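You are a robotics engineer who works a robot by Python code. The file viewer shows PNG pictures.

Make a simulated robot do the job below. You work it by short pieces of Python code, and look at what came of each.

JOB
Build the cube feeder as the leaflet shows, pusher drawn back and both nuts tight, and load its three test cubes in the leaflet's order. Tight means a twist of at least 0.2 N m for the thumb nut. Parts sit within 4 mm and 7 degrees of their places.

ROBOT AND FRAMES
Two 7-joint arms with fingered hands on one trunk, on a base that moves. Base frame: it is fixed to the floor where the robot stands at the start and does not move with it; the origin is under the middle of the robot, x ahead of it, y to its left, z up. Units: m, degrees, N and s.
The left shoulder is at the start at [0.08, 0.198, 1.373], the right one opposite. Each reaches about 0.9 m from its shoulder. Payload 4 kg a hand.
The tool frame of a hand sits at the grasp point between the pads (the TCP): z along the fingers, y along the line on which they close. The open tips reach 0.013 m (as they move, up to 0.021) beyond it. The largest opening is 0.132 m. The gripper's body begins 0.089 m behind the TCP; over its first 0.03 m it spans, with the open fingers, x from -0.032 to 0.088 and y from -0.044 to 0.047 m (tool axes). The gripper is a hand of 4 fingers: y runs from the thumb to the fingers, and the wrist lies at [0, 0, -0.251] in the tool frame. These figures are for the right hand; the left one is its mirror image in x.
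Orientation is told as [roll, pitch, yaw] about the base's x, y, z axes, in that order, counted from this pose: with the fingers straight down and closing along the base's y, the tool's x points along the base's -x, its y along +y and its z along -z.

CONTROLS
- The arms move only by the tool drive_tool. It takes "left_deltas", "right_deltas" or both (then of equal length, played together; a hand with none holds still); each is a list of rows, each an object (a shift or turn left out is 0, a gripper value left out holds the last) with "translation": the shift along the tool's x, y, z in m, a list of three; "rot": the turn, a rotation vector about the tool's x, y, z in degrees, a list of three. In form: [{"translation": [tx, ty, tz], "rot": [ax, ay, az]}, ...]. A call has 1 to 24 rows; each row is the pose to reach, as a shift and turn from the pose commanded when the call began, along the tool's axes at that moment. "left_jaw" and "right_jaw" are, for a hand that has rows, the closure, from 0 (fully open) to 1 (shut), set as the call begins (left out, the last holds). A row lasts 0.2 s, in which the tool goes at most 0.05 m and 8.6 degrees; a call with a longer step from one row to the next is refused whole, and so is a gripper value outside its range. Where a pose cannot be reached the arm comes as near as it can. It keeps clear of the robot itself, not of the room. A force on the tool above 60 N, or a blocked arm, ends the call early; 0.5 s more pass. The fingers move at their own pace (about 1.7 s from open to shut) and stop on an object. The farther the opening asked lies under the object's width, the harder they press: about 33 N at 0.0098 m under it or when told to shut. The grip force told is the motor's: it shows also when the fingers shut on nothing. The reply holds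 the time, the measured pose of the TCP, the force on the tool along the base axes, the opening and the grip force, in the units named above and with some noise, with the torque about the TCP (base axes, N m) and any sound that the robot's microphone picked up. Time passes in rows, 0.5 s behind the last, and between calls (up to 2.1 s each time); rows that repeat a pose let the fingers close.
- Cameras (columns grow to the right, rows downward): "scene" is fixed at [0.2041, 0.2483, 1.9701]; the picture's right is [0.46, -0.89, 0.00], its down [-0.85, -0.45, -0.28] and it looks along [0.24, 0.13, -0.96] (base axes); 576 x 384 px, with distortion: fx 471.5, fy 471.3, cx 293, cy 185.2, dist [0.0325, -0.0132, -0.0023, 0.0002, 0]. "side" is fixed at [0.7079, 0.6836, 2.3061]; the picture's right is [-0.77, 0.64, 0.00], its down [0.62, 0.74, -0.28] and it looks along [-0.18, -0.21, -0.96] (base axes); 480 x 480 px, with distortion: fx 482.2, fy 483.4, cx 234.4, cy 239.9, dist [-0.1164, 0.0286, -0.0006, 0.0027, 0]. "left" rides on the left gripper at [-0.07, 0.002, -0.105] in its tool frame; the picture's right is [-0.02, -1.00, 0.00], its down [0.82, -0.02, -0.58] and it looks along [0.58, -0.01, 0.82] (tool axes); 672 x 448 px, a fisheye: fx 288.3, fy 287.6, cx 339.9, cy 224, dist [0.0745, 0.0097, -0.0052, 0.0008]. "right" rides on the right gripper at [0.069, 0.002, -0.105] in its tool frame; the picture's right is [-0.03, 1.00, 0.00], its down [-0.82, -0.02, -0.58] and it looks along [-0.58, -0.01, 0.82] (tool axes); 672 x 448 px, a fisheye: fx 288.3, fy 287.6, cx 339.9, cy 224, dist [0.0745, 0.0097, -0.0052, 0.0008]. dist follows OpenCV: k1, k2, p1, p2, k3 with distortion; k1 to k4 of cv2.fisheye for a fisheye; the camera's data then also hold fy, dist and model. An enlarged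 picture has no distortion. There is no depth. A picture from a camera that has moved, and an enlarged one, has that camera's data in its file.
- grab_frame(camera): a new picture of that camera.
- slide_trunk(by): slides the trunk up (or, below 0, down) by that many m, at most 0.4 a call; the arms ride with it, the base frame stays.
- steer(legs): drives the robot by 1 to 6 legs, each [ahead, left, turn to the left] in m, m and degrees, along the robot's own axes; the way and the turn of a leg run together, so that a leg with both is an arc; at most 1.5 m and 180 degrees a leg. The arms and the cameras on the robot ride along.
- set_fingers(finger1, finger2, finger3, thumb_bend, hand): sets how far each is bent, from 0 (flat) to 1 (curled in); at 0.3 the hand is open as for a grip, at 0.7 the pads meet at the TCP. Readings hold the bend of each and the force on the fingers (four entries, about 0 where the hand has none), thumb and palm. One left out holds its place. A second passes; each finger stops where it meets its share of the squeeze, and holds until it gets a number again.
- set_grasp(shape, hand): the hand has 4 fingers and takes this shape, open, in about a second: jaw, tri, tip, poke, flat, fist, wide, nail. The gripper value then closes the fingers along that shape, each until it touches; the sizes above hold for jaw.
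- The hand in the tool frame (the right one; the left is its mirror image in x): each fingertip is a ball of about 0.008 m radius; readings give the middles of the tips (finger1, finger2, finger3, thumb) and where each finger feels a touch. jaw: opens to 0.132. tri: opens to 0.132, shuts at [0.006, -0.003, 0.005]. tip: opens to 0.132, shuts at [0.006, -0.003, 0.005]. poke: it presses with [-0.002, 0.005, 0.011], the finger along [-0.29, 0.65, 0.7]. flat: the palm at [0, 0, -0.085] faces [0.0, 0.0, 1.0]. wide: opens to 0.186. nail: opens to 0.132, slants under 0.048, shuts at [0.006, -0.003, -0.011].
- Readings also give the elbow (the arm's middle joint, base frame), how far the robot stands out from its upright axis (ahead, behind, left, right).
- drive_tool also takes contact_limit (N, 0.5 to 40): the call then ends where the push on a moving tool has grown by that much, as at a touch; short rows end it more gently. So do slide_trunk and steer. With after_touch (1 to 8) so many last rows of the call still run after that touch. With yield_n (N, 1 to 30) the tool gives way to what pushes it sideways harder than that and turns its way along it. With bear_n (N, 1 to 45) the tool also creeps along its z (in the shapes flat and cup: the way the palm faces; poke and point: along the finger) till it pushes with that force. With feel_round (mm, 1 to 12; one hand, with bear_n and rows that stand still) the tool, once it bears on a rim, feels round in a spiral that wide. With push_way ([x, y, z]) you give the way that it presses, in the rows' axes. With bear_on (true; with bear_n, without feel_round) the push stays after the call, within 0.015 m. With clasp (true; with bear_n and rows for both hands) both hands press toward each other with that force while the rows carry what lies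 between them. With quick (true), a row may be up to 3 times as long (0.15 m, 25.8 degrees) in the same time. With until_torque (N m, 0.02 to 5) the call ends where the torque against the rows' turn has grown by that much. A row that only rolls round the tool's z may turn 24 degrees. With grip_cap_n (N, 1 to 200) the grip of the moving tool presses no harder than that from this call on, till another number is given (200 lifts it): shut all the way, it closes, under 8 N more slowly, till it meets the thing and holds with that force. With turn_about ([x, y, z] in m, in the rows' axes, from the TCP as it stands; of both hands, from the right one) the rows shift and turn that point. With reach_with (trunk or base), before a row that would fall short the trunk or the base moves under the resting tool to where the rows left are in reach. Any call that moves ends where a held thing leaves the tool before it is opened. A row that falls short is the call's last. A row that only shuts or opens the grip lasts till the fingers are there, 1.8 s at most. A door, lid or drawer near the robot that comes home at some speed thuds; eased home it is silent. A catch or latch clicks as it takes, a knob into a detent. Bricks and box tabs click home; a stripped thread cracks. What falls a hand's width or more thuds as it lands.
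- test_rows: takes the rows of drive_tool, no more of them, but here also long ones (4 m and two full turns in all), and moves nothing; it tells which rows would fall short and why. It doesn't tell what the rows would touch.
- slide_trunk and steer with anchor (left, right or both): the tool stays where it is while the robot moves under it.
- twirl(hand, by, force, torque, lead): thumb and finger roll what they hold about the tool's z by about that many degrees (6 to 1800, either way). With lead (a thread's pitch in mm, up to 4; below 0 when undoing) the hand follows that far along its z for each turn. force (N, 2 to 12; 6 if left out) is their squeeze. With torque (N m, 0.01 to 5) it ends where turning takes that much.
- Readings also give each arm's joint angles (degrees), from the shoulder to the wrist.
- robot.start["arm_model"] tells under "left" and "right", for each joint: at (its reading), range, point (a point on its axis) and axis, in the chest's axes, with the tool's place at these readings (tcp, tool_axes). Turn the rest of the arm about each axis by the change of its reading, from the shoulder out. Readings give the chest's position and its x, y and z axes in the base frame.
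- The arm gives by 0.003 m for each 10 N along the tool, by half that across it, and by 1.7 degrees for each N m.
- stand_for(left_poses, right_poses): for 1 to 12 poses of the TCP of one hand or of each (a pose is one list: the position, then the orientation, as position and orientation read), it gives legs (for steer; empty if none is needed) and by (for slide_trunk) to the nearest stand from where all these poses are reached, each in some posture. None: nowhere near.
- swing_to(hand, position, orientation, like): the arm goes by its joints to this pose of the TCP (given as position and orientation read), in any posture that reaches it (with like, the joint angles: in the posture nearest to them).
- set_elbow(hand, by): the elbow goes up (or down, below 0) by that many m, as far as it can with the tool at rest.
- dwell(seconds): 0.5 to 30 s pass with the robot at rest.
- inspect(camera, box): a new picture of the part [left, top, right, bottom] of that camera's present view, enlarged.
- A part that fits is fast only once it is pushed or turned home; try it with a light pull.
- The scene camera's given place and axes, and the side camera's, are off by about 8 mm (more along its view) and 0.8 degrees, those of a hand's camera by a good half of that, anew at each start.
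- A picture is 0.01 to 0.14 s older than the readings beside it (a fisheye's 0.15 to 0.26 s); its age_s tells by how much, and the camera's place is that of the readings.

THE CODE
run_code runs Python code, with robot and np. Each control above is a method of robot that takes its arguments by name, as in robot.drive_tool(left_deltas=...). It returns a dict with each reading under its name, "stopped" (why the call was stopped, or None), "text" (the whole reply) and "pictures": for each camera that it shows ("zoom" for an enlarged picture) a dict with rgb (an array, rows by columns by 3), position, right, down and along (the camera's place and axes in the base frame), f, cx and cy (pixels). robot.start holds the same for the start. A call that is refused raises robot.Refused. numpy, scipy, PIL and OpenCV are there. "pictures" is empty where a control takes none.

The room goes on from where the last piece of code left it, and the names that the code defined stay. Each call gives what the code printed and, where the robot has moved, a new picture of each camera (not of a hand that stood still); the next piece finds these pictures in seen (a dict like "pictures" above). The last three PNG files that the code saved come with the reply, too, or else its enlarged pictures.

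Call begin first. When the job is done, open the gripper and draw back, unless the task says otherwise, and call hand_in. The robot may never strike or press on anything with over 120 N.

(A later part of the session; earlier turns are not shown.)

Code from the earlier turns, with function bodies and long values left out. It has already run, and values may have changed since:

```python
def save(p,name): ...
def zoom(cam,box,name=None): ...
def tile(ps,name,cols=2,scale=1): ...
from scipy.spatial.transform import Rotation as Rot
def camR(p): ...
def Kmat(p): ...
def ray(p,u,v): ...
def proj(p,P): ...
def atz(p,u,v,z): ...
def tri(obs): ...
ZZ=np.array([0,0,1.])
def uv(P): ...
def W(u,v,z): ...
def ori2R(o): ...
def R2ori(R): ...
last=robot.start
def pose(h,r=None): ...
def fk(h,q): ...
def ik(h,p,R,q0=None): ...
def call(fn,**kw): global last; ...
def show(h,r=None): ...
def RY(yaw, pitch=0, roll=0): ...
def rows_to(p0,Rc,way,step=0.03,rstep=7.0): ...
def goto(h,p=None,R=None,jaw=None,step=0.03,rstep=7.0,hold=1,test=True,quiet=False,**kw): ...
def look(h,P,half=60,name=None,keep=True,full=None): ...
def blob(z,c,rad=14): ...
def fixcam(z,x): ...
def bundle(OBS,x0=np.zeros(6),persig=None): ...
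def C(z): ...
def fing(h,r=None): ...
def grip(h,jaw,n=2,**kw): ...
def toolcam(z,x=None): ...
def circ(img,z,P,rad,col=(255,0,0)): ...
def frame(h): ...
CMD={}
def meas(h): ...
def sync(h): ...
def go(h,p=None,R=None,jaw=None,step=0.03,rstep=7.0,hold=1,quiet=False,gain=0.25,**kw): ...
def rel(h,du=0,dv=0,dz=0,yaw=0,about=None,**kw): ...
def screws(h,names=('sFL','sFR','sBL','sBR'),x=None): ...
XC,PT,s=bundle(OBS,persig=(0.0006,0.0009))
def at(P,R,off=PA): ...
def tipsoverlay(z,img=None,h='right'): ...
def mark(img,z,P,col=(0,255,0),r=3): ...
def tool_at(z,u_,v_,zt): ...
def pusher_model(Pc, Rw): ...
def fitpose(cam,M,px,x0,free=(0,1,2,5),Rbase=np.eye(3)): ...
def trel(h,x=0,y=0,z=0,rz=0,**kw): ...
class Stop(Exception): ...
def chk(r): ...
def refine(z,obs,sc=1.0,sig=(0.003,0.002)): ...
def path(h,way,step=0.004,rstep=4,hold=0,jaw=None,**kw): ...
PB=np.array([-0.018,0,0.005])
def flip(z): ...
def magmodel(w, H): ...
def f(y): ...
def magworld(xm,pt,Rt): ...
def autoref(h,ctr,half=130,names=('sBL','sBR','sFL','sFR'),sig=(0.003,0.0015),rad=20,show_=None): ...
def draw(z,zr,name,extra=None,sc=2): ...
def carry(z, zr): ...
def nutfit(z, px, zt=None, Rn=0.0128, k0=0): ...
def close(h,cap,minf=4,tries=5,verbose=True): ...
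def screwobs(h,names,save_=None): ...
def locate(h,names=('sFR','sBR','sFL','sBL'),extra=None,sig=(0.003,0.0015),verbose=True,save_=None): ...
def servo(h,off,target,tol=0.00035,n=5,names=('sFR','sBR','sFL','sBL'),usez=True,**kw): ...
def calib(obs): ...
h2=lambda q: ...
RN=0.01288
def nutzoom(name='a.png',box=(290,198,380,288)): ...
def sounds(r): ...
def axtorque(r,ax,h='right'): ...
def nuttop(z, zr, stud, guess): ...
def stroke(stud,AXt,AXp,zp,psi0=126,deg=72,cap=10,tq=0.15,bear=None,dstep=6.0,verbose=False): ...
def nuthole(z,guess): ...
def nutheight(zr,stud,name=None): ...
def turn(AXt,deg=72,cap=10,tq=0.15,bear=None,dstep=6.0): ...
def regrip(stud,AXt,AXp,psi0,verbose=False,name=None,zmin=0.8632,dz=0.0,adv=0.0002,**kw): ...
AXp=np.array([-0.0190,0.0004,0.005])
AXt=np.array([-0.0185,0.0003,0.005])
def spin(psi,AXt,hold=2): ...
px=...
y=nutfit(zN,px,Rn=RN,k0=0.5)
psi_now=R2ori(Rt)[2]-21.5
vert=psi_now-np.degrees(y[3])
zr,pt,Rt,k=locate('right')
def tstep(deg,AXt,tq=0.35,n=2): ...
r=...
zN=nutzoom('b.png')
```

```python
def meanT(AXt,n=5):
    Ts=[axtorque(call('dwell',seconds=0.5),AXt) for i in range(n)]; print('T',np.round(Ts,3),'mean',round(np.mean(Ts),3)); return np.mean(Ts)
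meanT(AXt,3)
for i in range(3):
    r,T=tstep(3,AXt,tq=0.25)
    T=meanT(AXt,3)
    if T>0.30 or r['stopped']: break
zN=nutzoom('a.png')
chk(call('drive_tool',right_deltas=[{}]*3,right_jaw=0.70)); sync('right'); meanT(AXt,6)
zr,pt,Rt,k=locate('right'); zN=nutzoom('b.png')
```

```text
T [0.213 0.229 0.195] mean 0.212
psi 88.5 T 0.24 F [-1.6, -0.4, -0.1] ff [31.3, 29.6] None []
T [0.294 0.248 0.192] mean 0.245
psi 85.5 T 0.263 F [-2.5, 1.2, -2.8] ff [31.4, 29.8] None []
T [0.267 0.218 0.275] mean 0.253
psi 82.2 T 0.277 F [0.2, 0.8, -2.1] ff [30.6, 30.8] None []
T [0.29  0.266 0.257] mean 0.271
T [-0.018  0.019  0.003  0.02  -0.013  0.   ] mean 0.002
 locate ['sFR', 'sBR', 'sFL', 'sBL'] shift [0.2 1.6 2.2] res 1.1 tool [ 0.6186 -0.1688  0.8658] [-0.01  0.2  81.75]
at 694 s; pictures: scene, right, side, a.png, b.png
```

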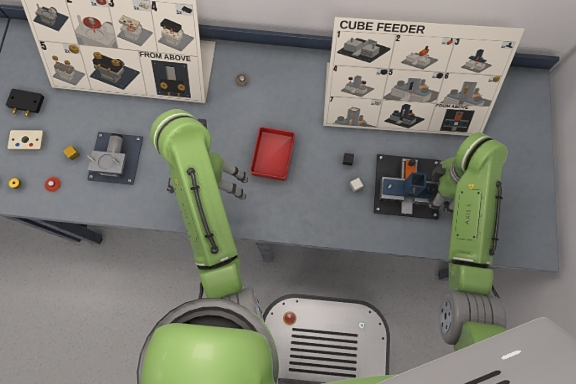

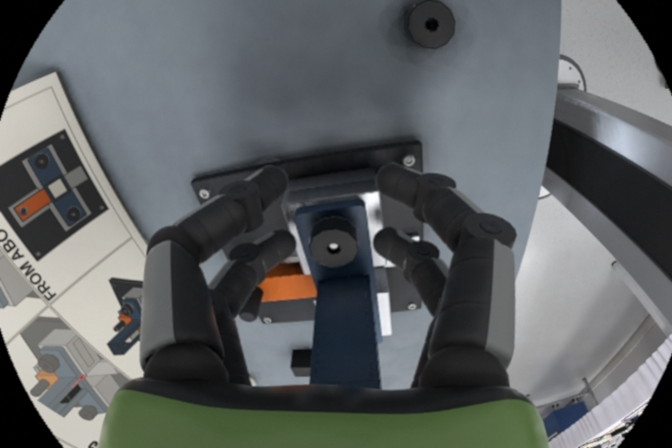

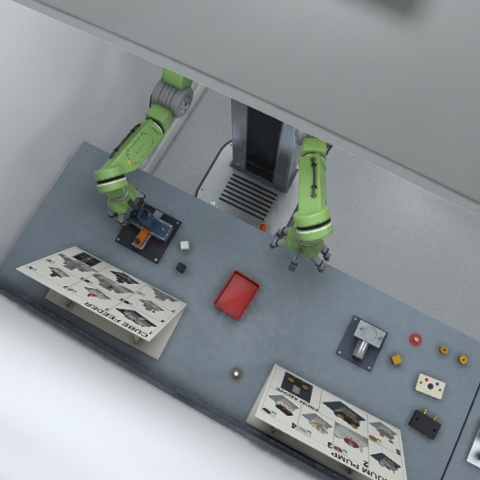

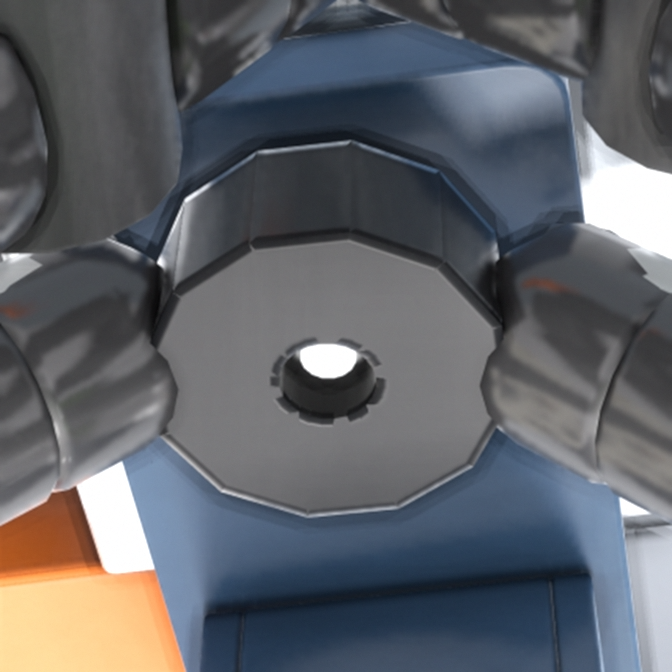

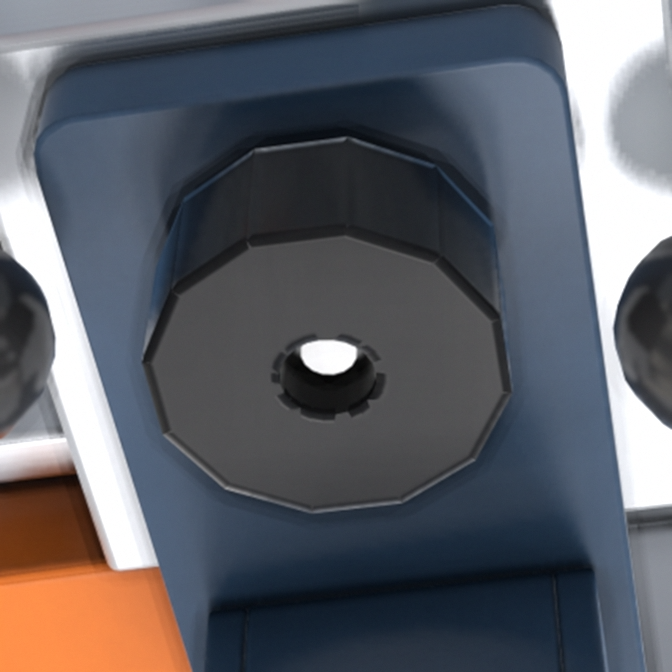

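```python
px=[(247,239),(347,226),(443,256),(501,320),(512,392),(478,460),(404,503),(312,513),(224,490),(161,435),(143,361),(172,290)]
y=nutfit(zN,px,Rn=RN); print('nut top',uv(pt+Rt@y[:3]))
chk(trel('right',y[0]+0.0188,y[1]-0.0004,0,hold=2))
spin(R2ori(CMD['right'][1])[2]-21.5-np.degrees(y[3])+30,AXt)
zr,pt,Rt,k=locate('right'); print('stud in tool',Rt.T@(PT['stR']-pt))
r=close('right',33); show('right')
for i in range(7):
    r,T=tstep(3,AXt,tq=0.3)
    if T>0.25: T=meanT(AXt,4)
    if T>0.30 or r['stopped']: break
print(r.get('right_touch')); zN=nutzoom('a.png')
chk(call('drive_tool',right_deltas=[{}]*3,right_jaw=0.68)); sync('right')
spin(90,AXt); chk(rel('right',dz=0.04,step=0.012))
```

```text
nut xy [-18.703   -0.2745] z 3.150506266646935 ang -7.598748496155264 rms 1.02
nut top [ 0.6215 -0.1503  0.8626]
right uvz [ 0.6205 -0.1697  0.864 ] ori [0.0, 0.3, 103.3] F [0.0, 0.5, 0.0] M [0.02, 0.0, -0.01] w 0.0409 g 0.2 stop None
 locate ['sBR'] shift [1.8 0.3 0.6] res 0.6 tool [ 0.6314 -0.1664  0.8642] [  0.28  -0.03 119.49]
stud in tool [-0.0187  0.0008  0.0047]
  shape tip w 0.0066 g 33.4 bend [0.71, 0.65, 0.66, 0.73] ff [0.0, 28.1, 29.3, 0.0, 0.1, 0.0] tips [[0.0177, 0.0061, 0.0046], [-0.0179, 0.0173, 0.0032], [-0.0172, -0.0154, 0.0043], [0.0178, -0.0031, 0.0027]]
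  touch [None, [-0.018, 0.0127, 0.0044], [-0.0183, -0.0118, 0.0047], None]
right uvz [ 0.6313 -0.1676  0.8641] ori [0.3, 0.0, 140.9] F [0.7, 0.8, -2.6] M [-0.02, -0.07, 0.03] w 0.0066 g 33.4 stop None
psi 116.5 T 0.113 F [-0.3, 2.6, -3.2] ff [28.6, 30.2] None []
psi 113.9 T 0.21 F [-1.7, 2.4, -1.1] ff [29.9, 30.8] None []
psi 110.8 T 0.23 F [-2.0, 1.3, -1.7] ff [30.7, 31.1] None []
psi 107.8 T 0.326 F [0.5, 2.4, -2.3] ff [29.8, 32.2] None []
T [0.264 0.256 0.285 0.297] mean 0.276
psi 105.2 T 0.306 F [-1.2, 0.3, -2.1] ff [32.0, 30.6] None []
T [0.263 0.242 0.275 0.273] mean 0.263
psi 102.1 T 0.283 F [-1.8, 0.0, -3.8] ff [32.3, 30.2] None []
T [0.306 0.282 0.265 0.329] mean 0.295
psi 99.1 T 0.296 F [-0.8, -2.2, -2.0] ff [32.9, 30.6] None []
T [0.296 0.286 0.285 0.312] mean 0.295
[None, [-0.0187, 0.0145, 0.0033], [-0.018, -0.012, 0.0043], None]
right uvz [ 0.6234 -0.1708  0.905 ] ori [0.1, 0.0, 111.4] F [0.4, 0.0, 0.0] M [0.05, 0.05, 0.0] w 0.0415 g 0.0 stop None
at 720 s; pictures: scene, right, side, a.png
```

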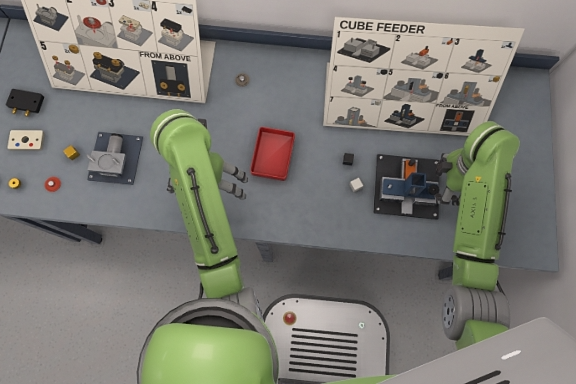

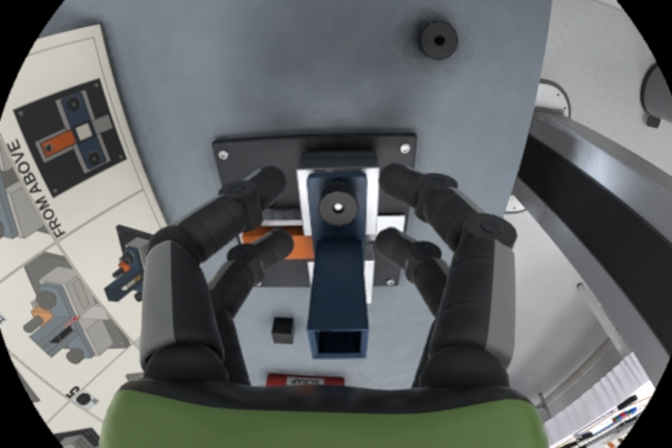

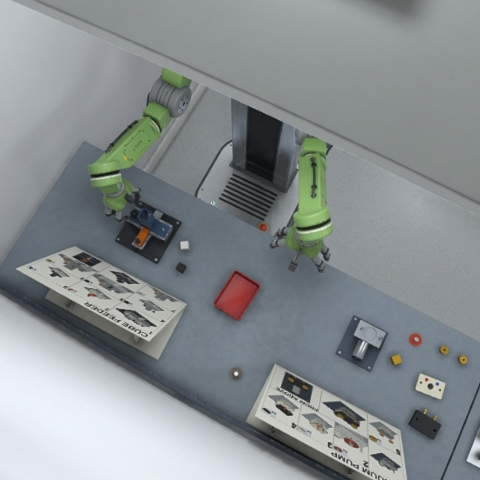

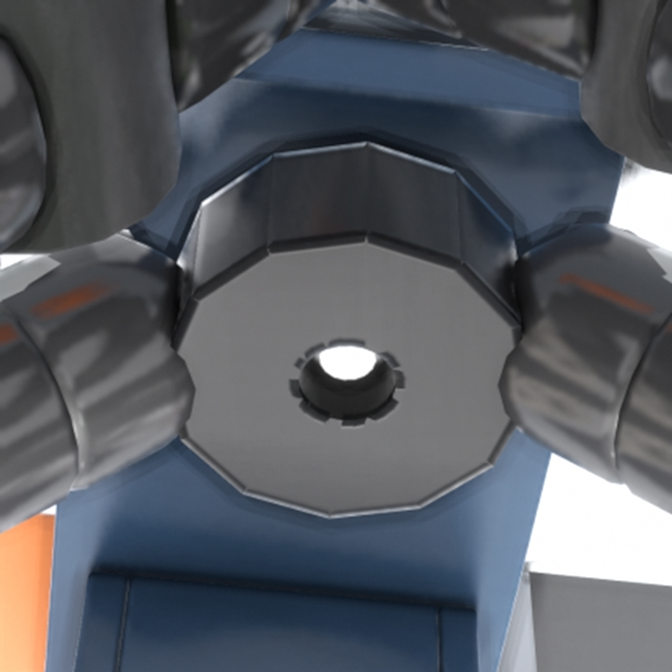

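```python
q0=last['right_joint angles']
for vr in [0.042,0.12,0.2,0.26]:
    out=[]
    for psi in [-54,-126]:
        Rr=ori2R([0,0,psi]); P=np.array([0.6216-0.145,-0.0466-vr,0.865-1.39])-Rr@AXt
        q,e=ik('right',P,Rr,[0,-15,45,70,140,115,60-psi if psi>-100 else 160]); out.append((np.round(q).tolist(),round(e,2)))
    print(vr,out)
g=C(frame('right')); n2p=atz(g,439,40,0.817); print(uv(n2p))
chk(go('right',W(0.60,-0.23,0.92),RY(90),quiet=True))
R=RY(0); chk(go('right',at(n2p+ZZ*0.05,R,PB),R,hold=3))
n3=look('right',n2p,45,'a.png',keep=False)
```

```text
0.042 [([-18.0, -9.0, 45.0, 64.0, 137.0, 123.0, 119.0], np.float64(0.0)), ([-16.0, 23.0, -12.0, 96.0, 125.0, 143.0, 172.0], np.float64(2.3))]
0.12 [([-7.0, -14.0, 48.0, 65.0, 137.0, 123.0, 108.0], np.float64(0.0)), ([-6.0, 13.0, -1.0, 94.0, 129.0, 135.0, 172.0], np.float64(0.0))]
0.2 [([5.0, -15.0, 49.0, 65.0, 137.0, 123.0, 97.0], np.float64(0.0)), ([5.0, -8.0, 44.0, 63.0, 137.0, 123.0, 169.0], np.float64(0.0))]
0.26 [([14.0, -13.0, 49.0, 62.0, 138.0, 122.0, 88.0], np.float64(0.0)), ([13.0, -6.0, 44.0, 61.0, 138.0, 122.0, 161.0], np.float64(0.0))]
[ 0.5555 -0.2477  0.817 ]
  OFF by [-0.2438 -2.7409  1.2016] [ 0.1467  0.1384 -0.1691]
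right uvz [ 0.5358 -0.2494  0.8704] ori [0.1, -0.1, 21.5] F [0.8, 0.5, -1.2] M [-0.01, 0.03, 0.0] w 0.0415 g 0.0 stop None
at 724 s; pictures: scene, right, side, a.png
```

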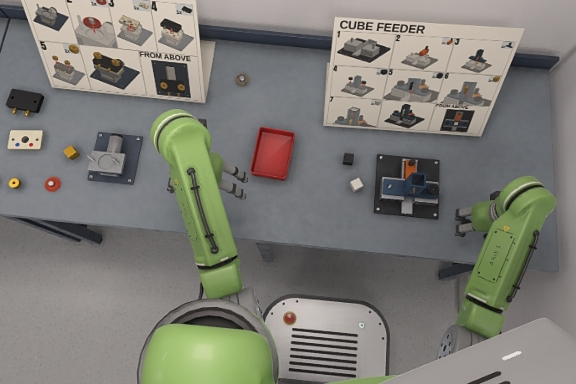

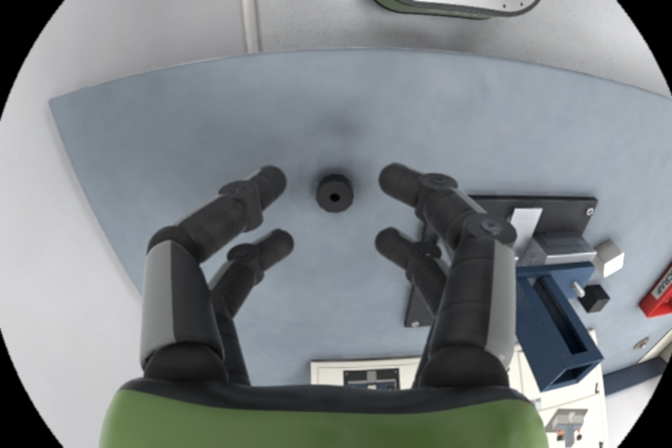

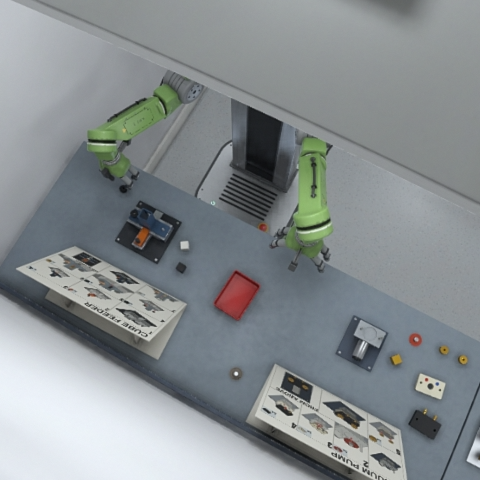

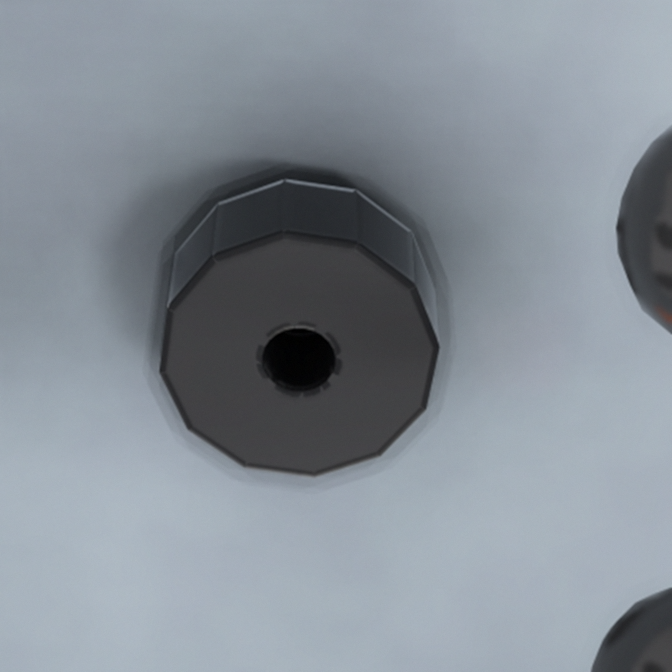

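```python
px=[(284,232),(360,241),(418,284),(439,346),(426,409),(382,456),(314,476),(244,466),(187,429),(160,371),(168,308),(213,256)]
y=nutfit(n3,px,Rn=RN)
p,R=CMD['right']; c=p+R@y[:3]; Rn_=R@Rot.from_euler('z',y[3]).as_matrix()
chk(go('right',at(c+ZZ*0.012,Rn_,np.array([-0.0187,0.0004,0.0])),Rn_,step=0.012,hold=1,gain=0))
r=trel('right',0,0,0.018,step=0.0015,hold=0,contact_limit=2.5); fing('right'); print(r.get('right_touch'))
zN=nutzoom()
```

```text
nut xy [-20.2831  -0.6923] z 58.26232159169705 ang 10.61570839488978 rms 0.93
right uvz [ 0.5381 -0.2463  0.8242] ori [0.0, 0.3, 11.1] F [0.3, 0.2, -0.2] M [-0.02, -0.02, 0.02] w 0.0415 g 0.0 stop None
right uvz [ 0.5387 -0.2475  0.815 ] ori [0.1, 0.3, 11.1] F [0.0, 0.0, 0.7] M [0.01, -0.03, -0.03] w 0.0415 g 0.1 stop stopped in row 9 (right hand): the force on the tool changed by as much as was asked; the commanded pose now lies on the row's line, as far along as the tool got
  shape tip w 0.0415 g 0.1 bend [0.57, 0.57, 0.57, 0.58] ff [0.1, 0.0, 0.0, 0.0, 0.1, 0.0] tips [[0.018, 0.0289, 0.0053], [-0.0181, 0.0296, 0.0056], [-0.018, -0.0288, 0.0055], [0.0177, -0.0289, 0.0048]]
None
at 728 s; pictures: scene, right, side, a.png
```

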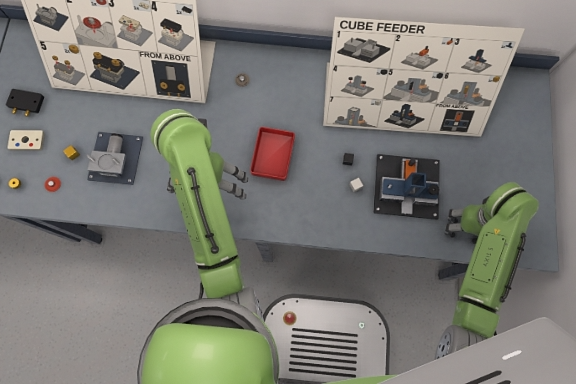

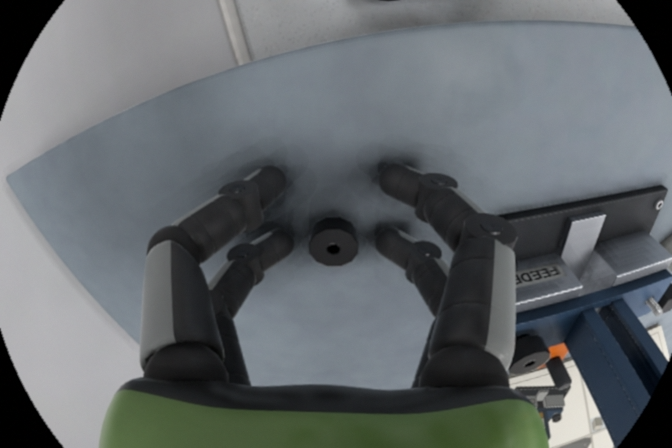

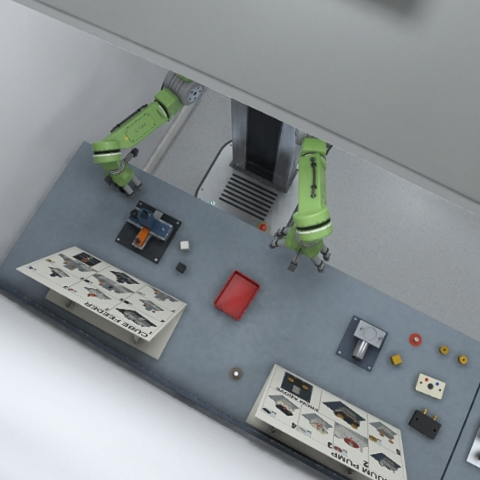

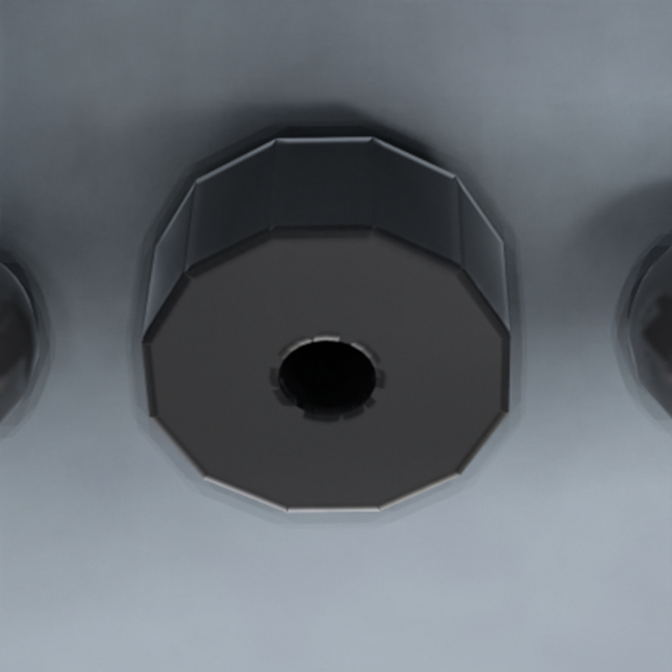

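```python
px=[(272,227),(375,226),(464,266),(511,336),(509,411),(461,474),(381,511),(287,512),(205,477),(149,416),(143,343),(185,272)]
y=nutfit(zN,px,Rn=RN)
chk(trel('right',y[0]+0.0190,y[1]-0.0004,-0.0005,np.degrees(y[3]),hold=2))
close('right',10)
chk(rel('right',dz=0.008,step=0.004,hold=4)); fing('right')
zN=nutzoom()
```

```text
nut xy [-17.4313  -0.2119] z 1.761542137936049 ang 0.187213887504555 rms 1.26
right uvz [ 0.5383 -0.2486  0.8151] ori [0.1, 0.3, 10.6] F [0.0, 0.3, 0.3] M [0.0, -0.03, 0.02] w 0.0415 g 0.1 stop None
  shape tip w 0.0058 g 9.6 bend [0.71, 0.65, 0.64, 0.7] ff [0.0, 8.5, 8.5, 0.0, 0.1, 0.0] tips [[0.0182, 0.0063, 0.0039], [-0.0178, 0.0168, 0.0048], [-0.0181, -0.0185, 0.0048], [0.0181, -0.005, 0.004]]
  touch [None, [-0.0185, 0.012, 0.0051], [-0.0178, -0.0131, 0.005], None]
right uvz [ 0.5379 -0.2473  0.8231] ori [0.1, 0.3, 10.6] F [-0.2, 0.7, -0.3] M [-0.01, -0.01, -0.01] w 0.0058 g 9.5 stop None
  shape tip w 0.0058 g 9.5 bend [0.71, 0.65, 0.64, 0.7] ff [0.1, 8.6, 8.5, 0.0, 0.0, 0.0] tips [[0.0182, 0.0063, 0.0039], [-0.0178, 0.0168, 0.0048], [-0.0181, -0.0185, 0.0048], [0.0181, -0.005, 0.004]]
at 733 s; pictures: scene, right, side, a.png
```

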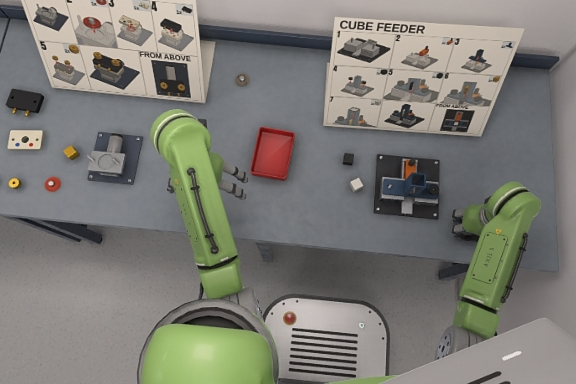

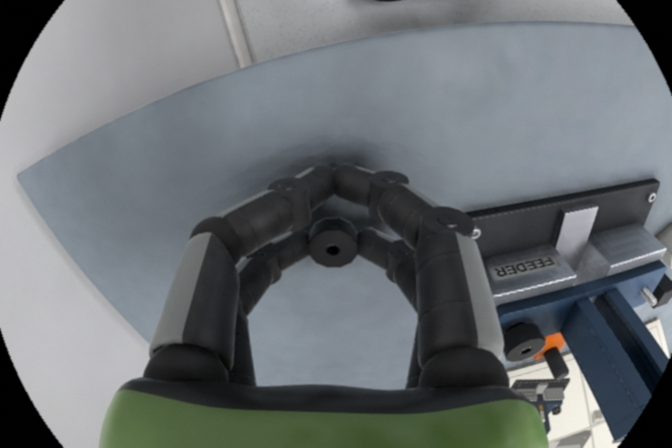

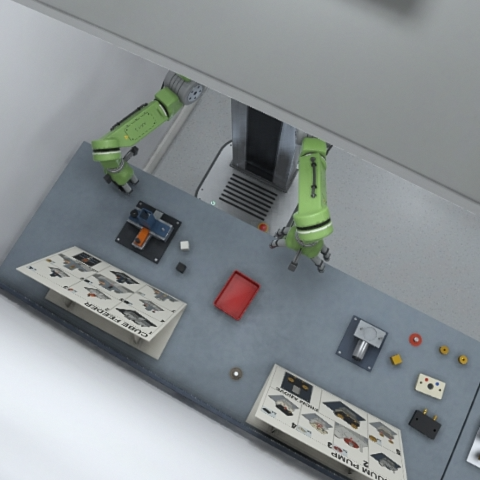

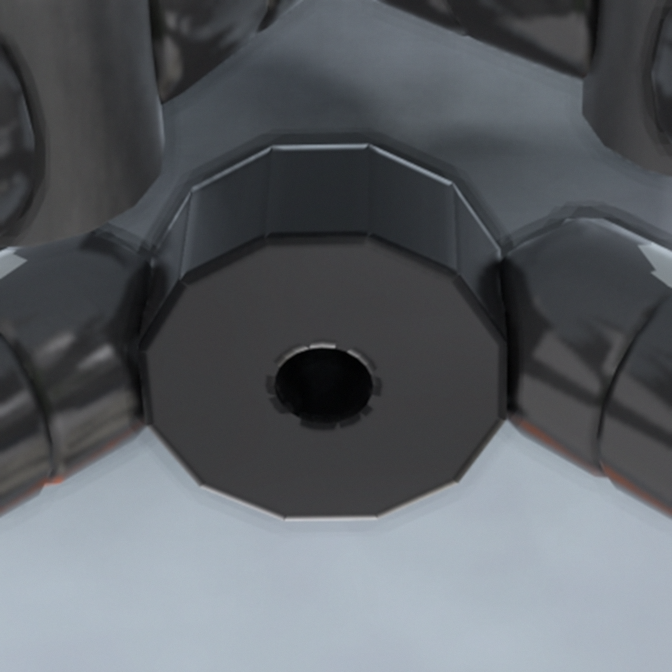

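```python
px=[(268,234),(371,233),(460,272),(507,343),(505,418),(458,481),(378,518),(284,519),(202,484),(146,423),(139,350),(182,279)]
y=nutfit(zN,px,Rn=RN); NT=y[:3].copy()
chk(rel('right',dz=0.12,step=0.015,quiet=True))
r=call('steer',legs=[[0,0.22,-0.6]],contact_limit=15); print(r['stopped'],r['robot x, y, heading'],uv(r['robot x, y, heading'][:2]+[0]))
call('dwell',seconds=1.5); sync('right'); fing('right'); show('right')
OFF=W(0.0005,0,0.0015)
R=RY(-90); SL=PT['stL']
chk(go('right',at(W(0.55,-0.040,0.945),R,NT),R,step=0.015,rstep=6,quiet=True))
chk(go('right',at(W(0.6217,-0.042,0.94),R,NT),R,step=0.015,quiet=True))
chk(go('right',at(SL+W(0,0.002,0.036),R,NT),R,step=0.012,hold=3)); fing('right'); print(last['right_joint angles'])
zr,pt,Rt,k=locate('right',save_='b.png'); print('nut top',uv(pt+Rt@NT),uv(SL))
z=look('right',SL,110,keep=False); draw(z,carry(z,zr),'a.png',[pt+Rt@NT],sc=1.5)
```

```text
nut xy [-17.7791  -0.4553] z 1.4559396264815865 ang 0.11127568651765044 rms 1.46
None [0.0343, 0.2924, 21.7] [0.1391 0.2595 0.    ]
  shape tip w 0.0058 g 10.2 bend [0.71, 0.65, 0.64, 0.7] ff [0.0, 8.5, 8.6, 0.1, 0.0, 0.0] tips [[0.0182, 0.0063, 0.0039], [-0.0178, 0.0168, 0.0048], [-0.0181, -0.0185, 0.0048], [0.0181, -0.005, 0.004]]
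right uvz [ 0.5335 -0.033   0.9403] ori [-0.1, 0.2, 10.2] F [-0.1, -0.3, 0.4] M [0.01, 0.0, -0.02] w 0.0058 g 10.2 stop None
right uvz [ 0.6225 -0.0244  0.8995] ori [0.3, 0.1, -68.6] F [-0.5, 0.6, 0.2] M [-0.05, -0.01, -0.03] w 0.0058 g 9.7 stop None
  shape tip w 0.0058 g 9.7 bend [0.71, 0.65, 0.64, 0.7] ff [0.0, 8.5, 8.4, 0.0, 0.1, 0.0] tips [[0.0182, 0.0063, 0.0039], [-0.0178, 0.0168, 0.0048], [-0.0181, -0.0185, 0.0048], [0.0181, -0.005, 0.004]]
[12.7, 7.7, 10.5, 92.0, 124.7, 142.0, 112.1]
 locate ['sFR', 'sFL', 'sBL'] shift [ 0.5  0.4 -0.6] res 1.1 tool [ 0.6227 -0.0251  0.8994] [  0.23  -0.06 -90.  ]
nut top [ 0.6223 -0.0429  0.898 ] [ 0.6217 -0.0466  0.86  ]
at 747 s; pictures: scene, right, left, side, b.png, a.png
```

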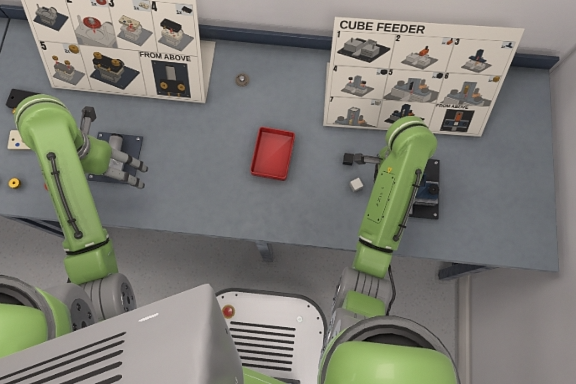

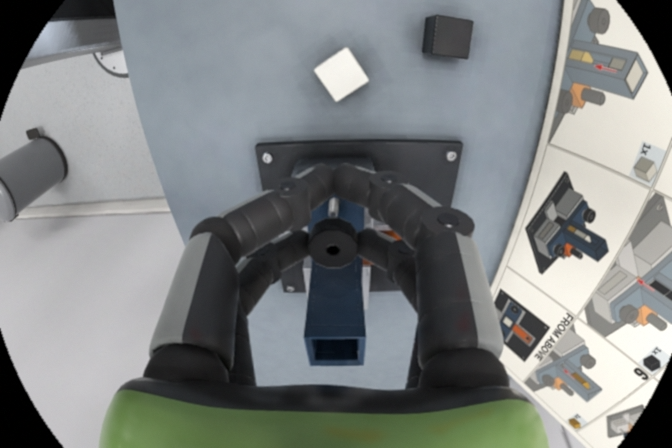

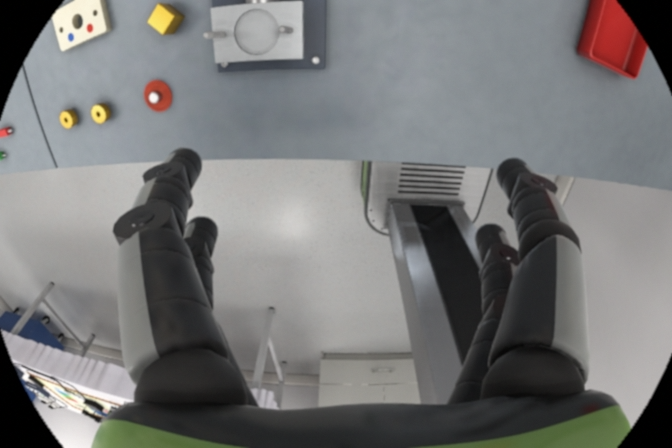

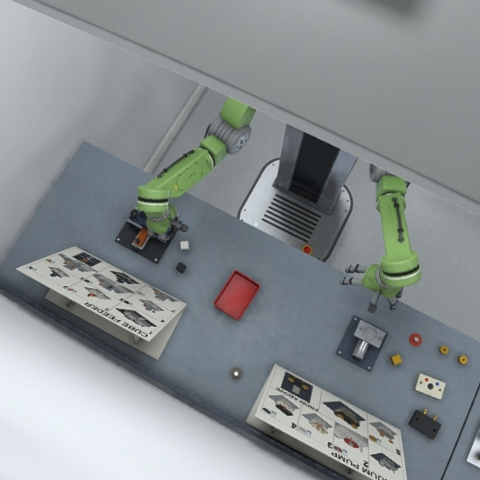

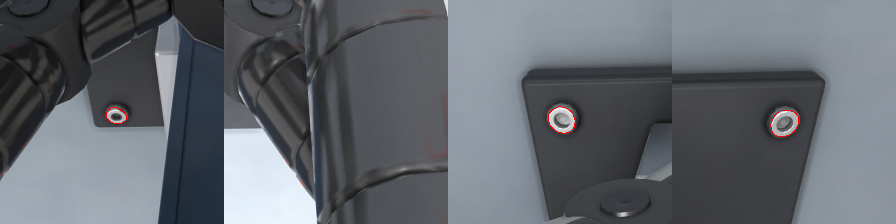

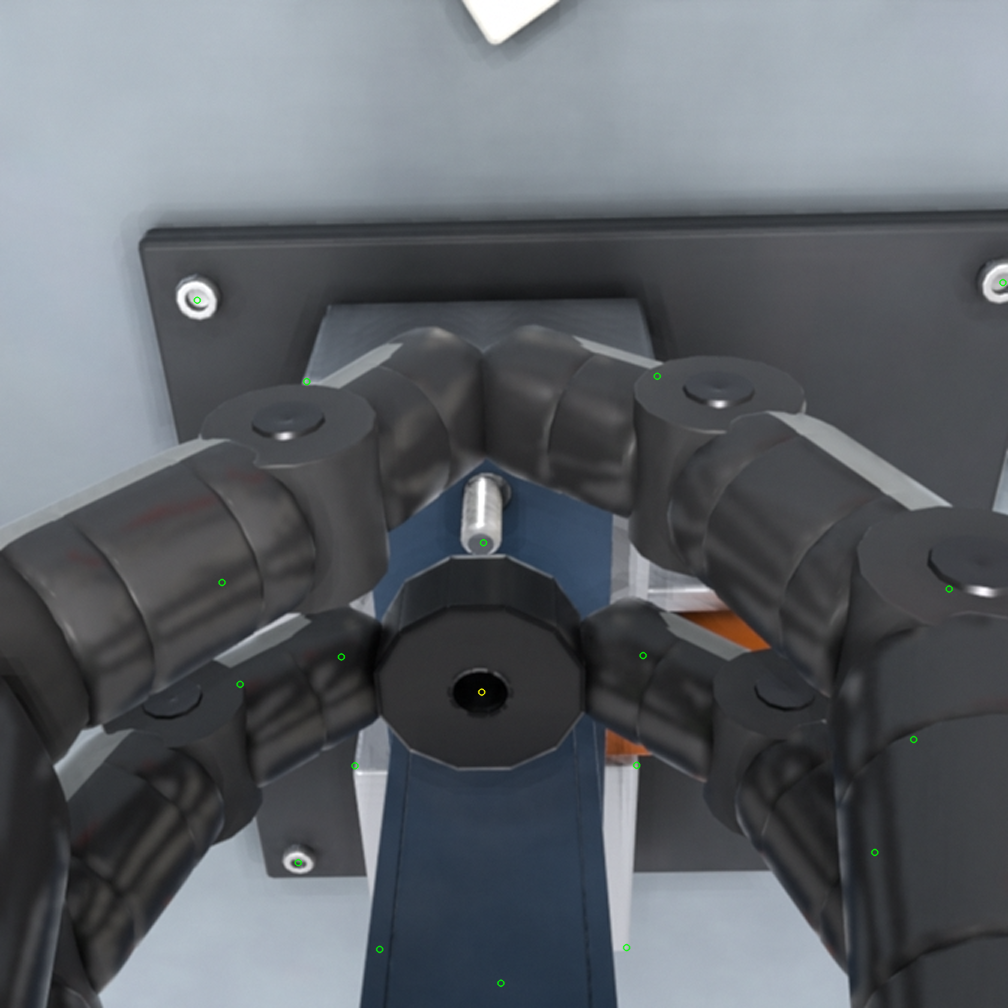

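```python
zr,pt,Rt,e=servo('right',NT,SL+W(-0.0002,0,0.0195),n=6,tol=0.0005,names=('sFR','sFL','sBL'))
r=call('drive_tool',right_deltas=[{'translation':[0,0,0.001*(i+1)]} for i in range(6)],contact_limit=3); show('right'); sync('right')
zN=nutzoom(); zr,pt,Rt,k=locate('right',('sFR','sFL','sBL')); print('nut top',uv(pt+Rt@NT),uv(SL))
```

```text
locate ['sFR', 'sFL', 'sBL'] shift [ 0.5  0.4 -0.6] res 1.1 tool [ 0.6227 -0.0251  0.8994] [  0.23  -0.06 -90.  ]
   err mm [ -0.76  -3.73 -18.43]
 locate ['sFR', 'sFL', 'sBL'] shift [1.5 0.8 1.6] res 1.0 tool [ 0.6221 -0.029   0.8804] [  0.13  -0.05 -90.02]
   err mm [-0.11  0.15  0.53]
right uvz [ 0.6226 -0.0298  0.8732] ori [0.3, 0.1, -68.6] F [0.0, 0.6, 0.4] M [0.02, 0.02, 0.03] w 0.0058 g 9.7 stop None
 locate ['sFR', 'sFL', 'sBL'] shift [-0.5  0.3  0.8] res 0.9 tool [ 0.6224 -0.0303  0.8754] [  0.13   0.04 -90.04]
nut top [ 0.6219 -0.0481  0.8739] [ 0.6217 -0.0466  0.86  ]
at 750 s; pictures: scene, right, side, a.png
```

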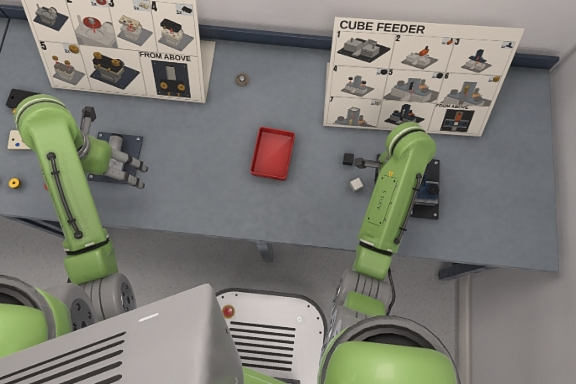

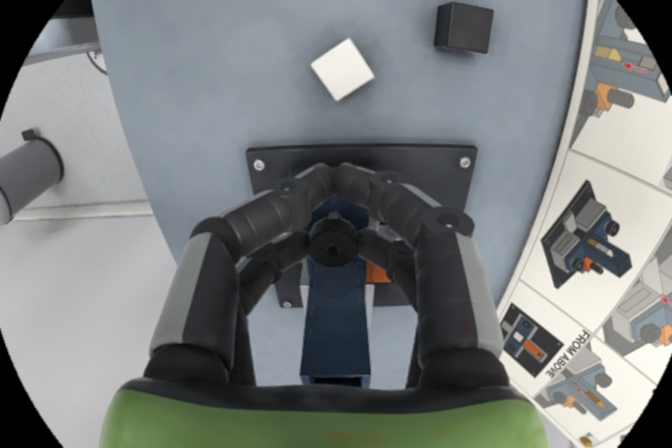

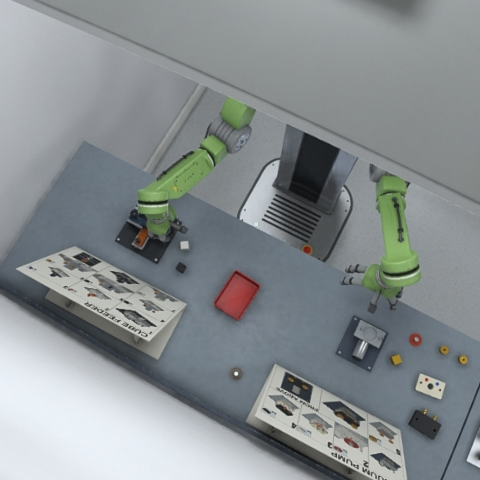

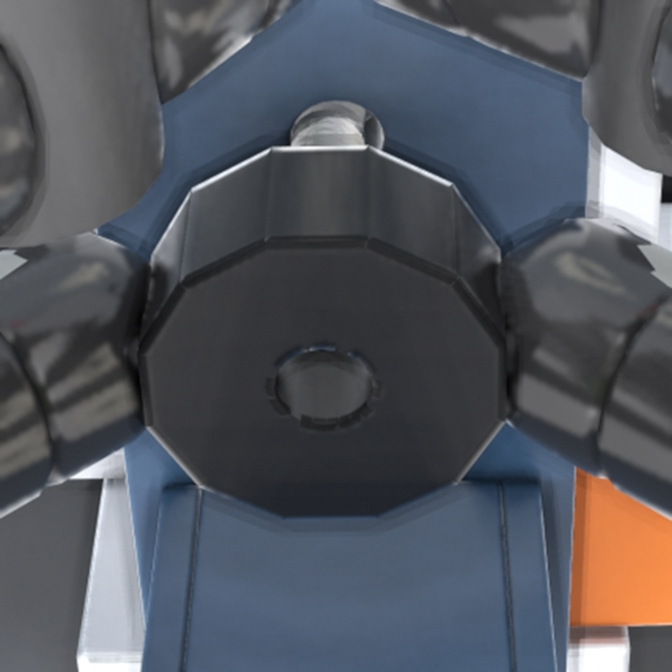

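```python
chk(rel('right',dv=0.001,du=-0.0002,hold=2))
r=call('drive_tool',right_deltas=[{}]*10,bear_n=3); show('right'); fing('right'); sync('right')
zr,pt,Rt,k=locate('right',('sFR','sFL','sBL')); print('nut top',uv(pt+Rt@NT),uv(SL))
zN=nutzoom()
if (pt+Rt@NT)[2]<0.869:
    rows=[{'rot':[0,0,4.0*(i+1)]} for i in range(8)]
    r=call('drive_tool',right_deltas=rows,bear_n=2.5,turn_about=list(map(float,AXt)),until_torque=0.15); show('right'); fing('right'); sync('right'); print(sounds(r),r['right_joint angles'])
    zN=nutzoom('b.png'); zr,pt,Rt,n=locate('right',save_='c.png'); print('nut top',uv(pt+Rt@NT),uv(SL))
```

```text
right uvz [ 0.6229 -0.0279  0.8731] ori [0.3, 0.1, -68.6] F [0.0, -0.3, 0.0] M [0.0, 0.02, -0.01] w 0.0058 g 9.8 stop None
right uvz [ 0.6212 -0.0284  0.8651] ori [0.4, -0.1, -68.7] F [-0.2, -1.2, 3.4] M [-0.04, -0.04, 0.0] w 0.0059 g 9.6 stop None
  shape tip w 0.0059 g 9.6 bend [0.71, 0.65, 0.64, 0.7] ff [0.0, 9.4, 9.7, 0.0, 0.0, 0.0] tips [[0.0182, 0.0063, 0.0039], [-0.0178, 0.0168, 0.0048], [-0.0181, -0.0184, 0.0054], [0.0181, -0.005, 0.004]]
 locate ['sFR', 'sFL', 'sBL'] shift [0.3 0.5 0.3] res 0.7 tool [ 0.622  -0.0292  0.8668] [  0.28  -0.22 -90.05]
nut top [ 0.6215 -0.047   0.8654] [ 0.6217 -0.0466  0.86  ]
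right uvz [ 0.6318 -0.0316  0.8655] ori [0.0, -0.1, -100.4] F [0.3, -2.7, 4.3] M [-0.04, 0.03, 0.05] w 0.0059 g 9.7 stop None
  shape tip w 0.0059 g 9.7 bend [0.71, 0.65, 0.64, 0.7] ff [0.1, 10.4, 9.8, 0.1, 0.0, 0.0] tips [[0.0182, 0.0063, 0.0039], [-0.0178, 0.0168, 0.0048], [-0.0178, -0.0189, 0.0051], [0.0181, -0.005, 0.004]]
[] [13.2, 11.7, 4.1, 88.2, 132.2, 131.1, 151.1]
 locate ['sBR', 'sBL'] shift [-0.1 -0.3  1.4] res 0.4 tool [ 0.6313 -0.0319  0.8662] [  -0.01   -0.08 -121.89]
nut top [ 0.6216 -0.0468  0.8648] [ 0.6217 -0.0466  0.86  ]
at 757 s; pictures: scene, right, side, a.png, b.png, c.png
```

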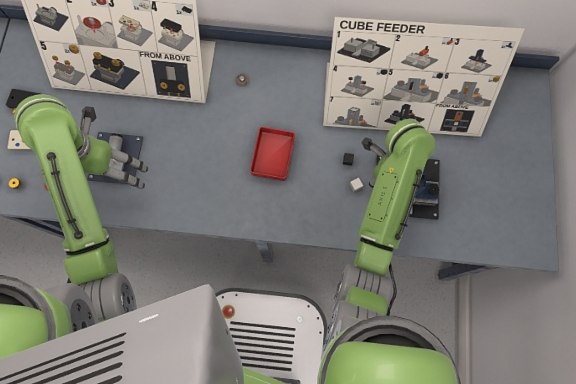

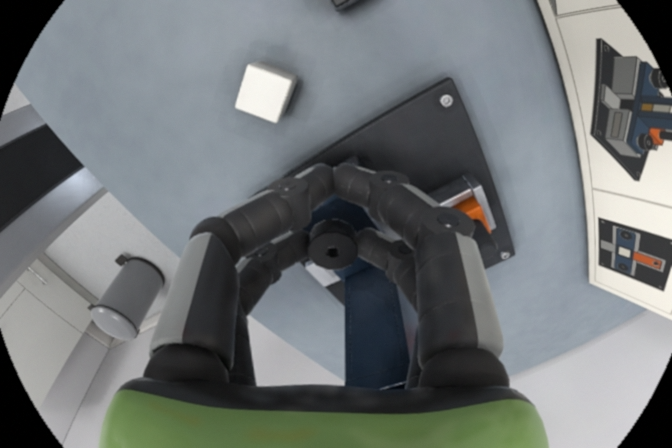

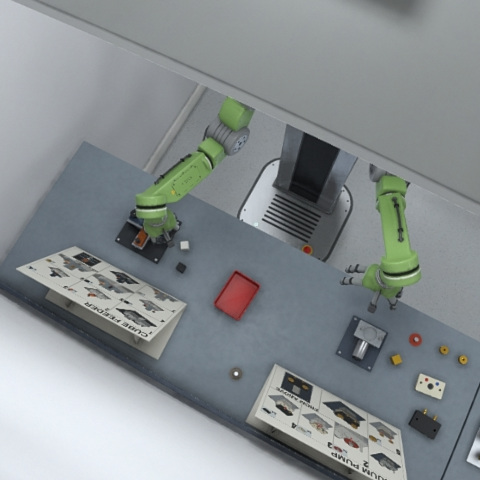

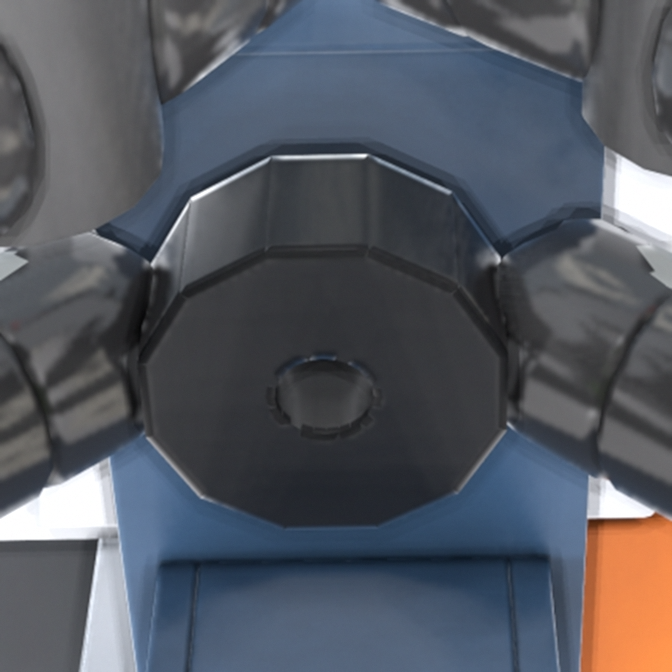

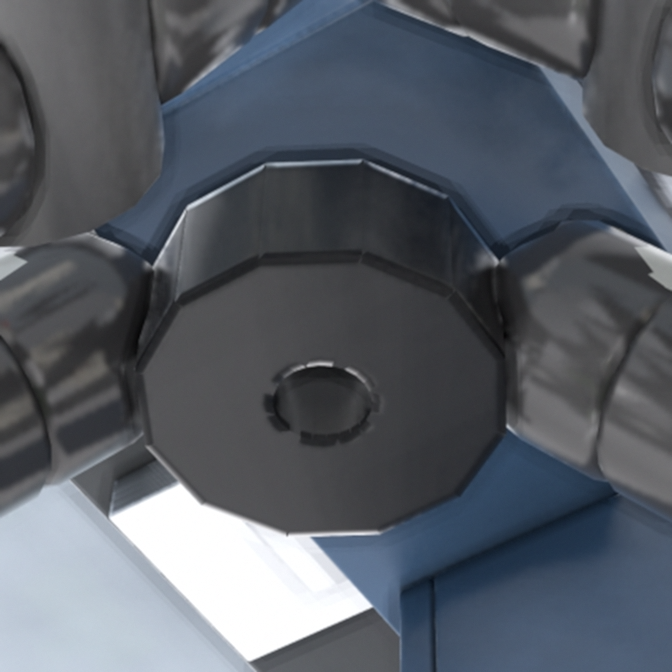

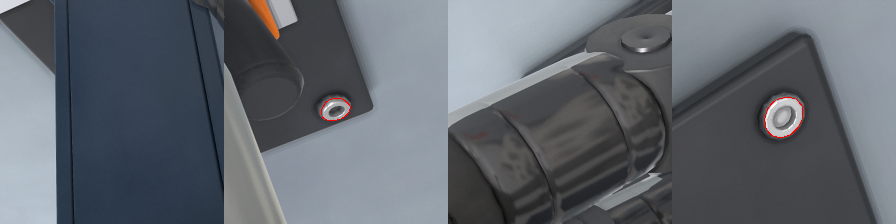

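```python
NH=[0.8665]
def regrip2(stud,psi0,names,zmin=0.8650,name=None,adv=0.0002):
    chk(call('drive_tool',right_deltas=[{}]*2,right_jaw=0.73))
    spin(psi0,AXt,hold=1); NH.append(NH[-1]-adv); nh=None
    zr,pt,Rt,k=locate('right',names,verbose=False,save_='b.png' if name else None); e=np.zeros(3)
    if k>=2:
        if name: nh=nutheight(zr,stud,name)
        e=uv(stud-(pt+Rt@AXp)); e[2]=max(NH[-1]+0.0005,zmin)-pt[2]
        if np.abs(e).max()>0.006: raise Stop('big error %s'%e)
        if np.abs(e).max()>0.0007: chk(rel('right',du=e[0]*.75,dv=e[1]*.75,dz=e[2]*.75,hold=1,quiet=True))
    print('k',k,'e',np.round(e*1000,1),'NH',round(NH[-1]*1000,1),None if nh is None else np.round(np.array(nh)*1000,2),end=' ')
rel('right',dz=0.001,quiet=True,jaw=0.73,hold=2)
for i in range(5):
    regrip2(SL,-54,('sFL','sBR','sFR','sBL') if i==0 else ('sFL','sBR'),name='a.png'); r=turn(AXt,cap=12,tq=0.18,bear=1.5 if i<1 else None)
    if r['stopped']: break
print(r['right_joint angles'])
```

```text
k 2 e [-0.9  1.4 -0.5] NH 866.3 None F0 [0.0, -0.3, -0.5] | turned 71.9 z 0.8645 F [0.0, 0.6, 1.4] Tz 0.043 ff [10.9, 11.4] None []
k 2 e [-0.1  0.5  0.8] NH 866.1 None F0 [1.0, 0.0, -1.4] | turned 71.7 z 0.8633 F [3.0, -1.8, -1.1] Tz 0.008 ff [12.1, 9.1] None []
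k 1 e [0. 0. 0.] NH 865.9 None F0 [0.1, -0.6, -1.5] | turned 71.9 z 0.8652 F [0.0, -0.4, -3.0] Tz 0.058 ff [11.6, 10.5] None []
k 2 e [-0.6  0.3  0.5] NH 865.7 None F0 [0.3, 0.8, -1.8] | turned 71.9 z 0.8646 F [0.7, -2.0, -2.1] Tz 0.049 ff [11.7, 10.7] None []
k 2 e [ 0.9 -0.8 -0.2] NH 865.5 None F0 [-0.1, -1.4, -1.9] | turned 72.3 z 0.864 F [-1.9, -1.8, -1.2] Tz 0.056 ff [9.6, 11.3] None []
[13.3, 9.9, 8.5, 85.0, 133.1, 130.4, 155.6]
at 818 s; pictures: scene, right, side, b.png, a.png
```

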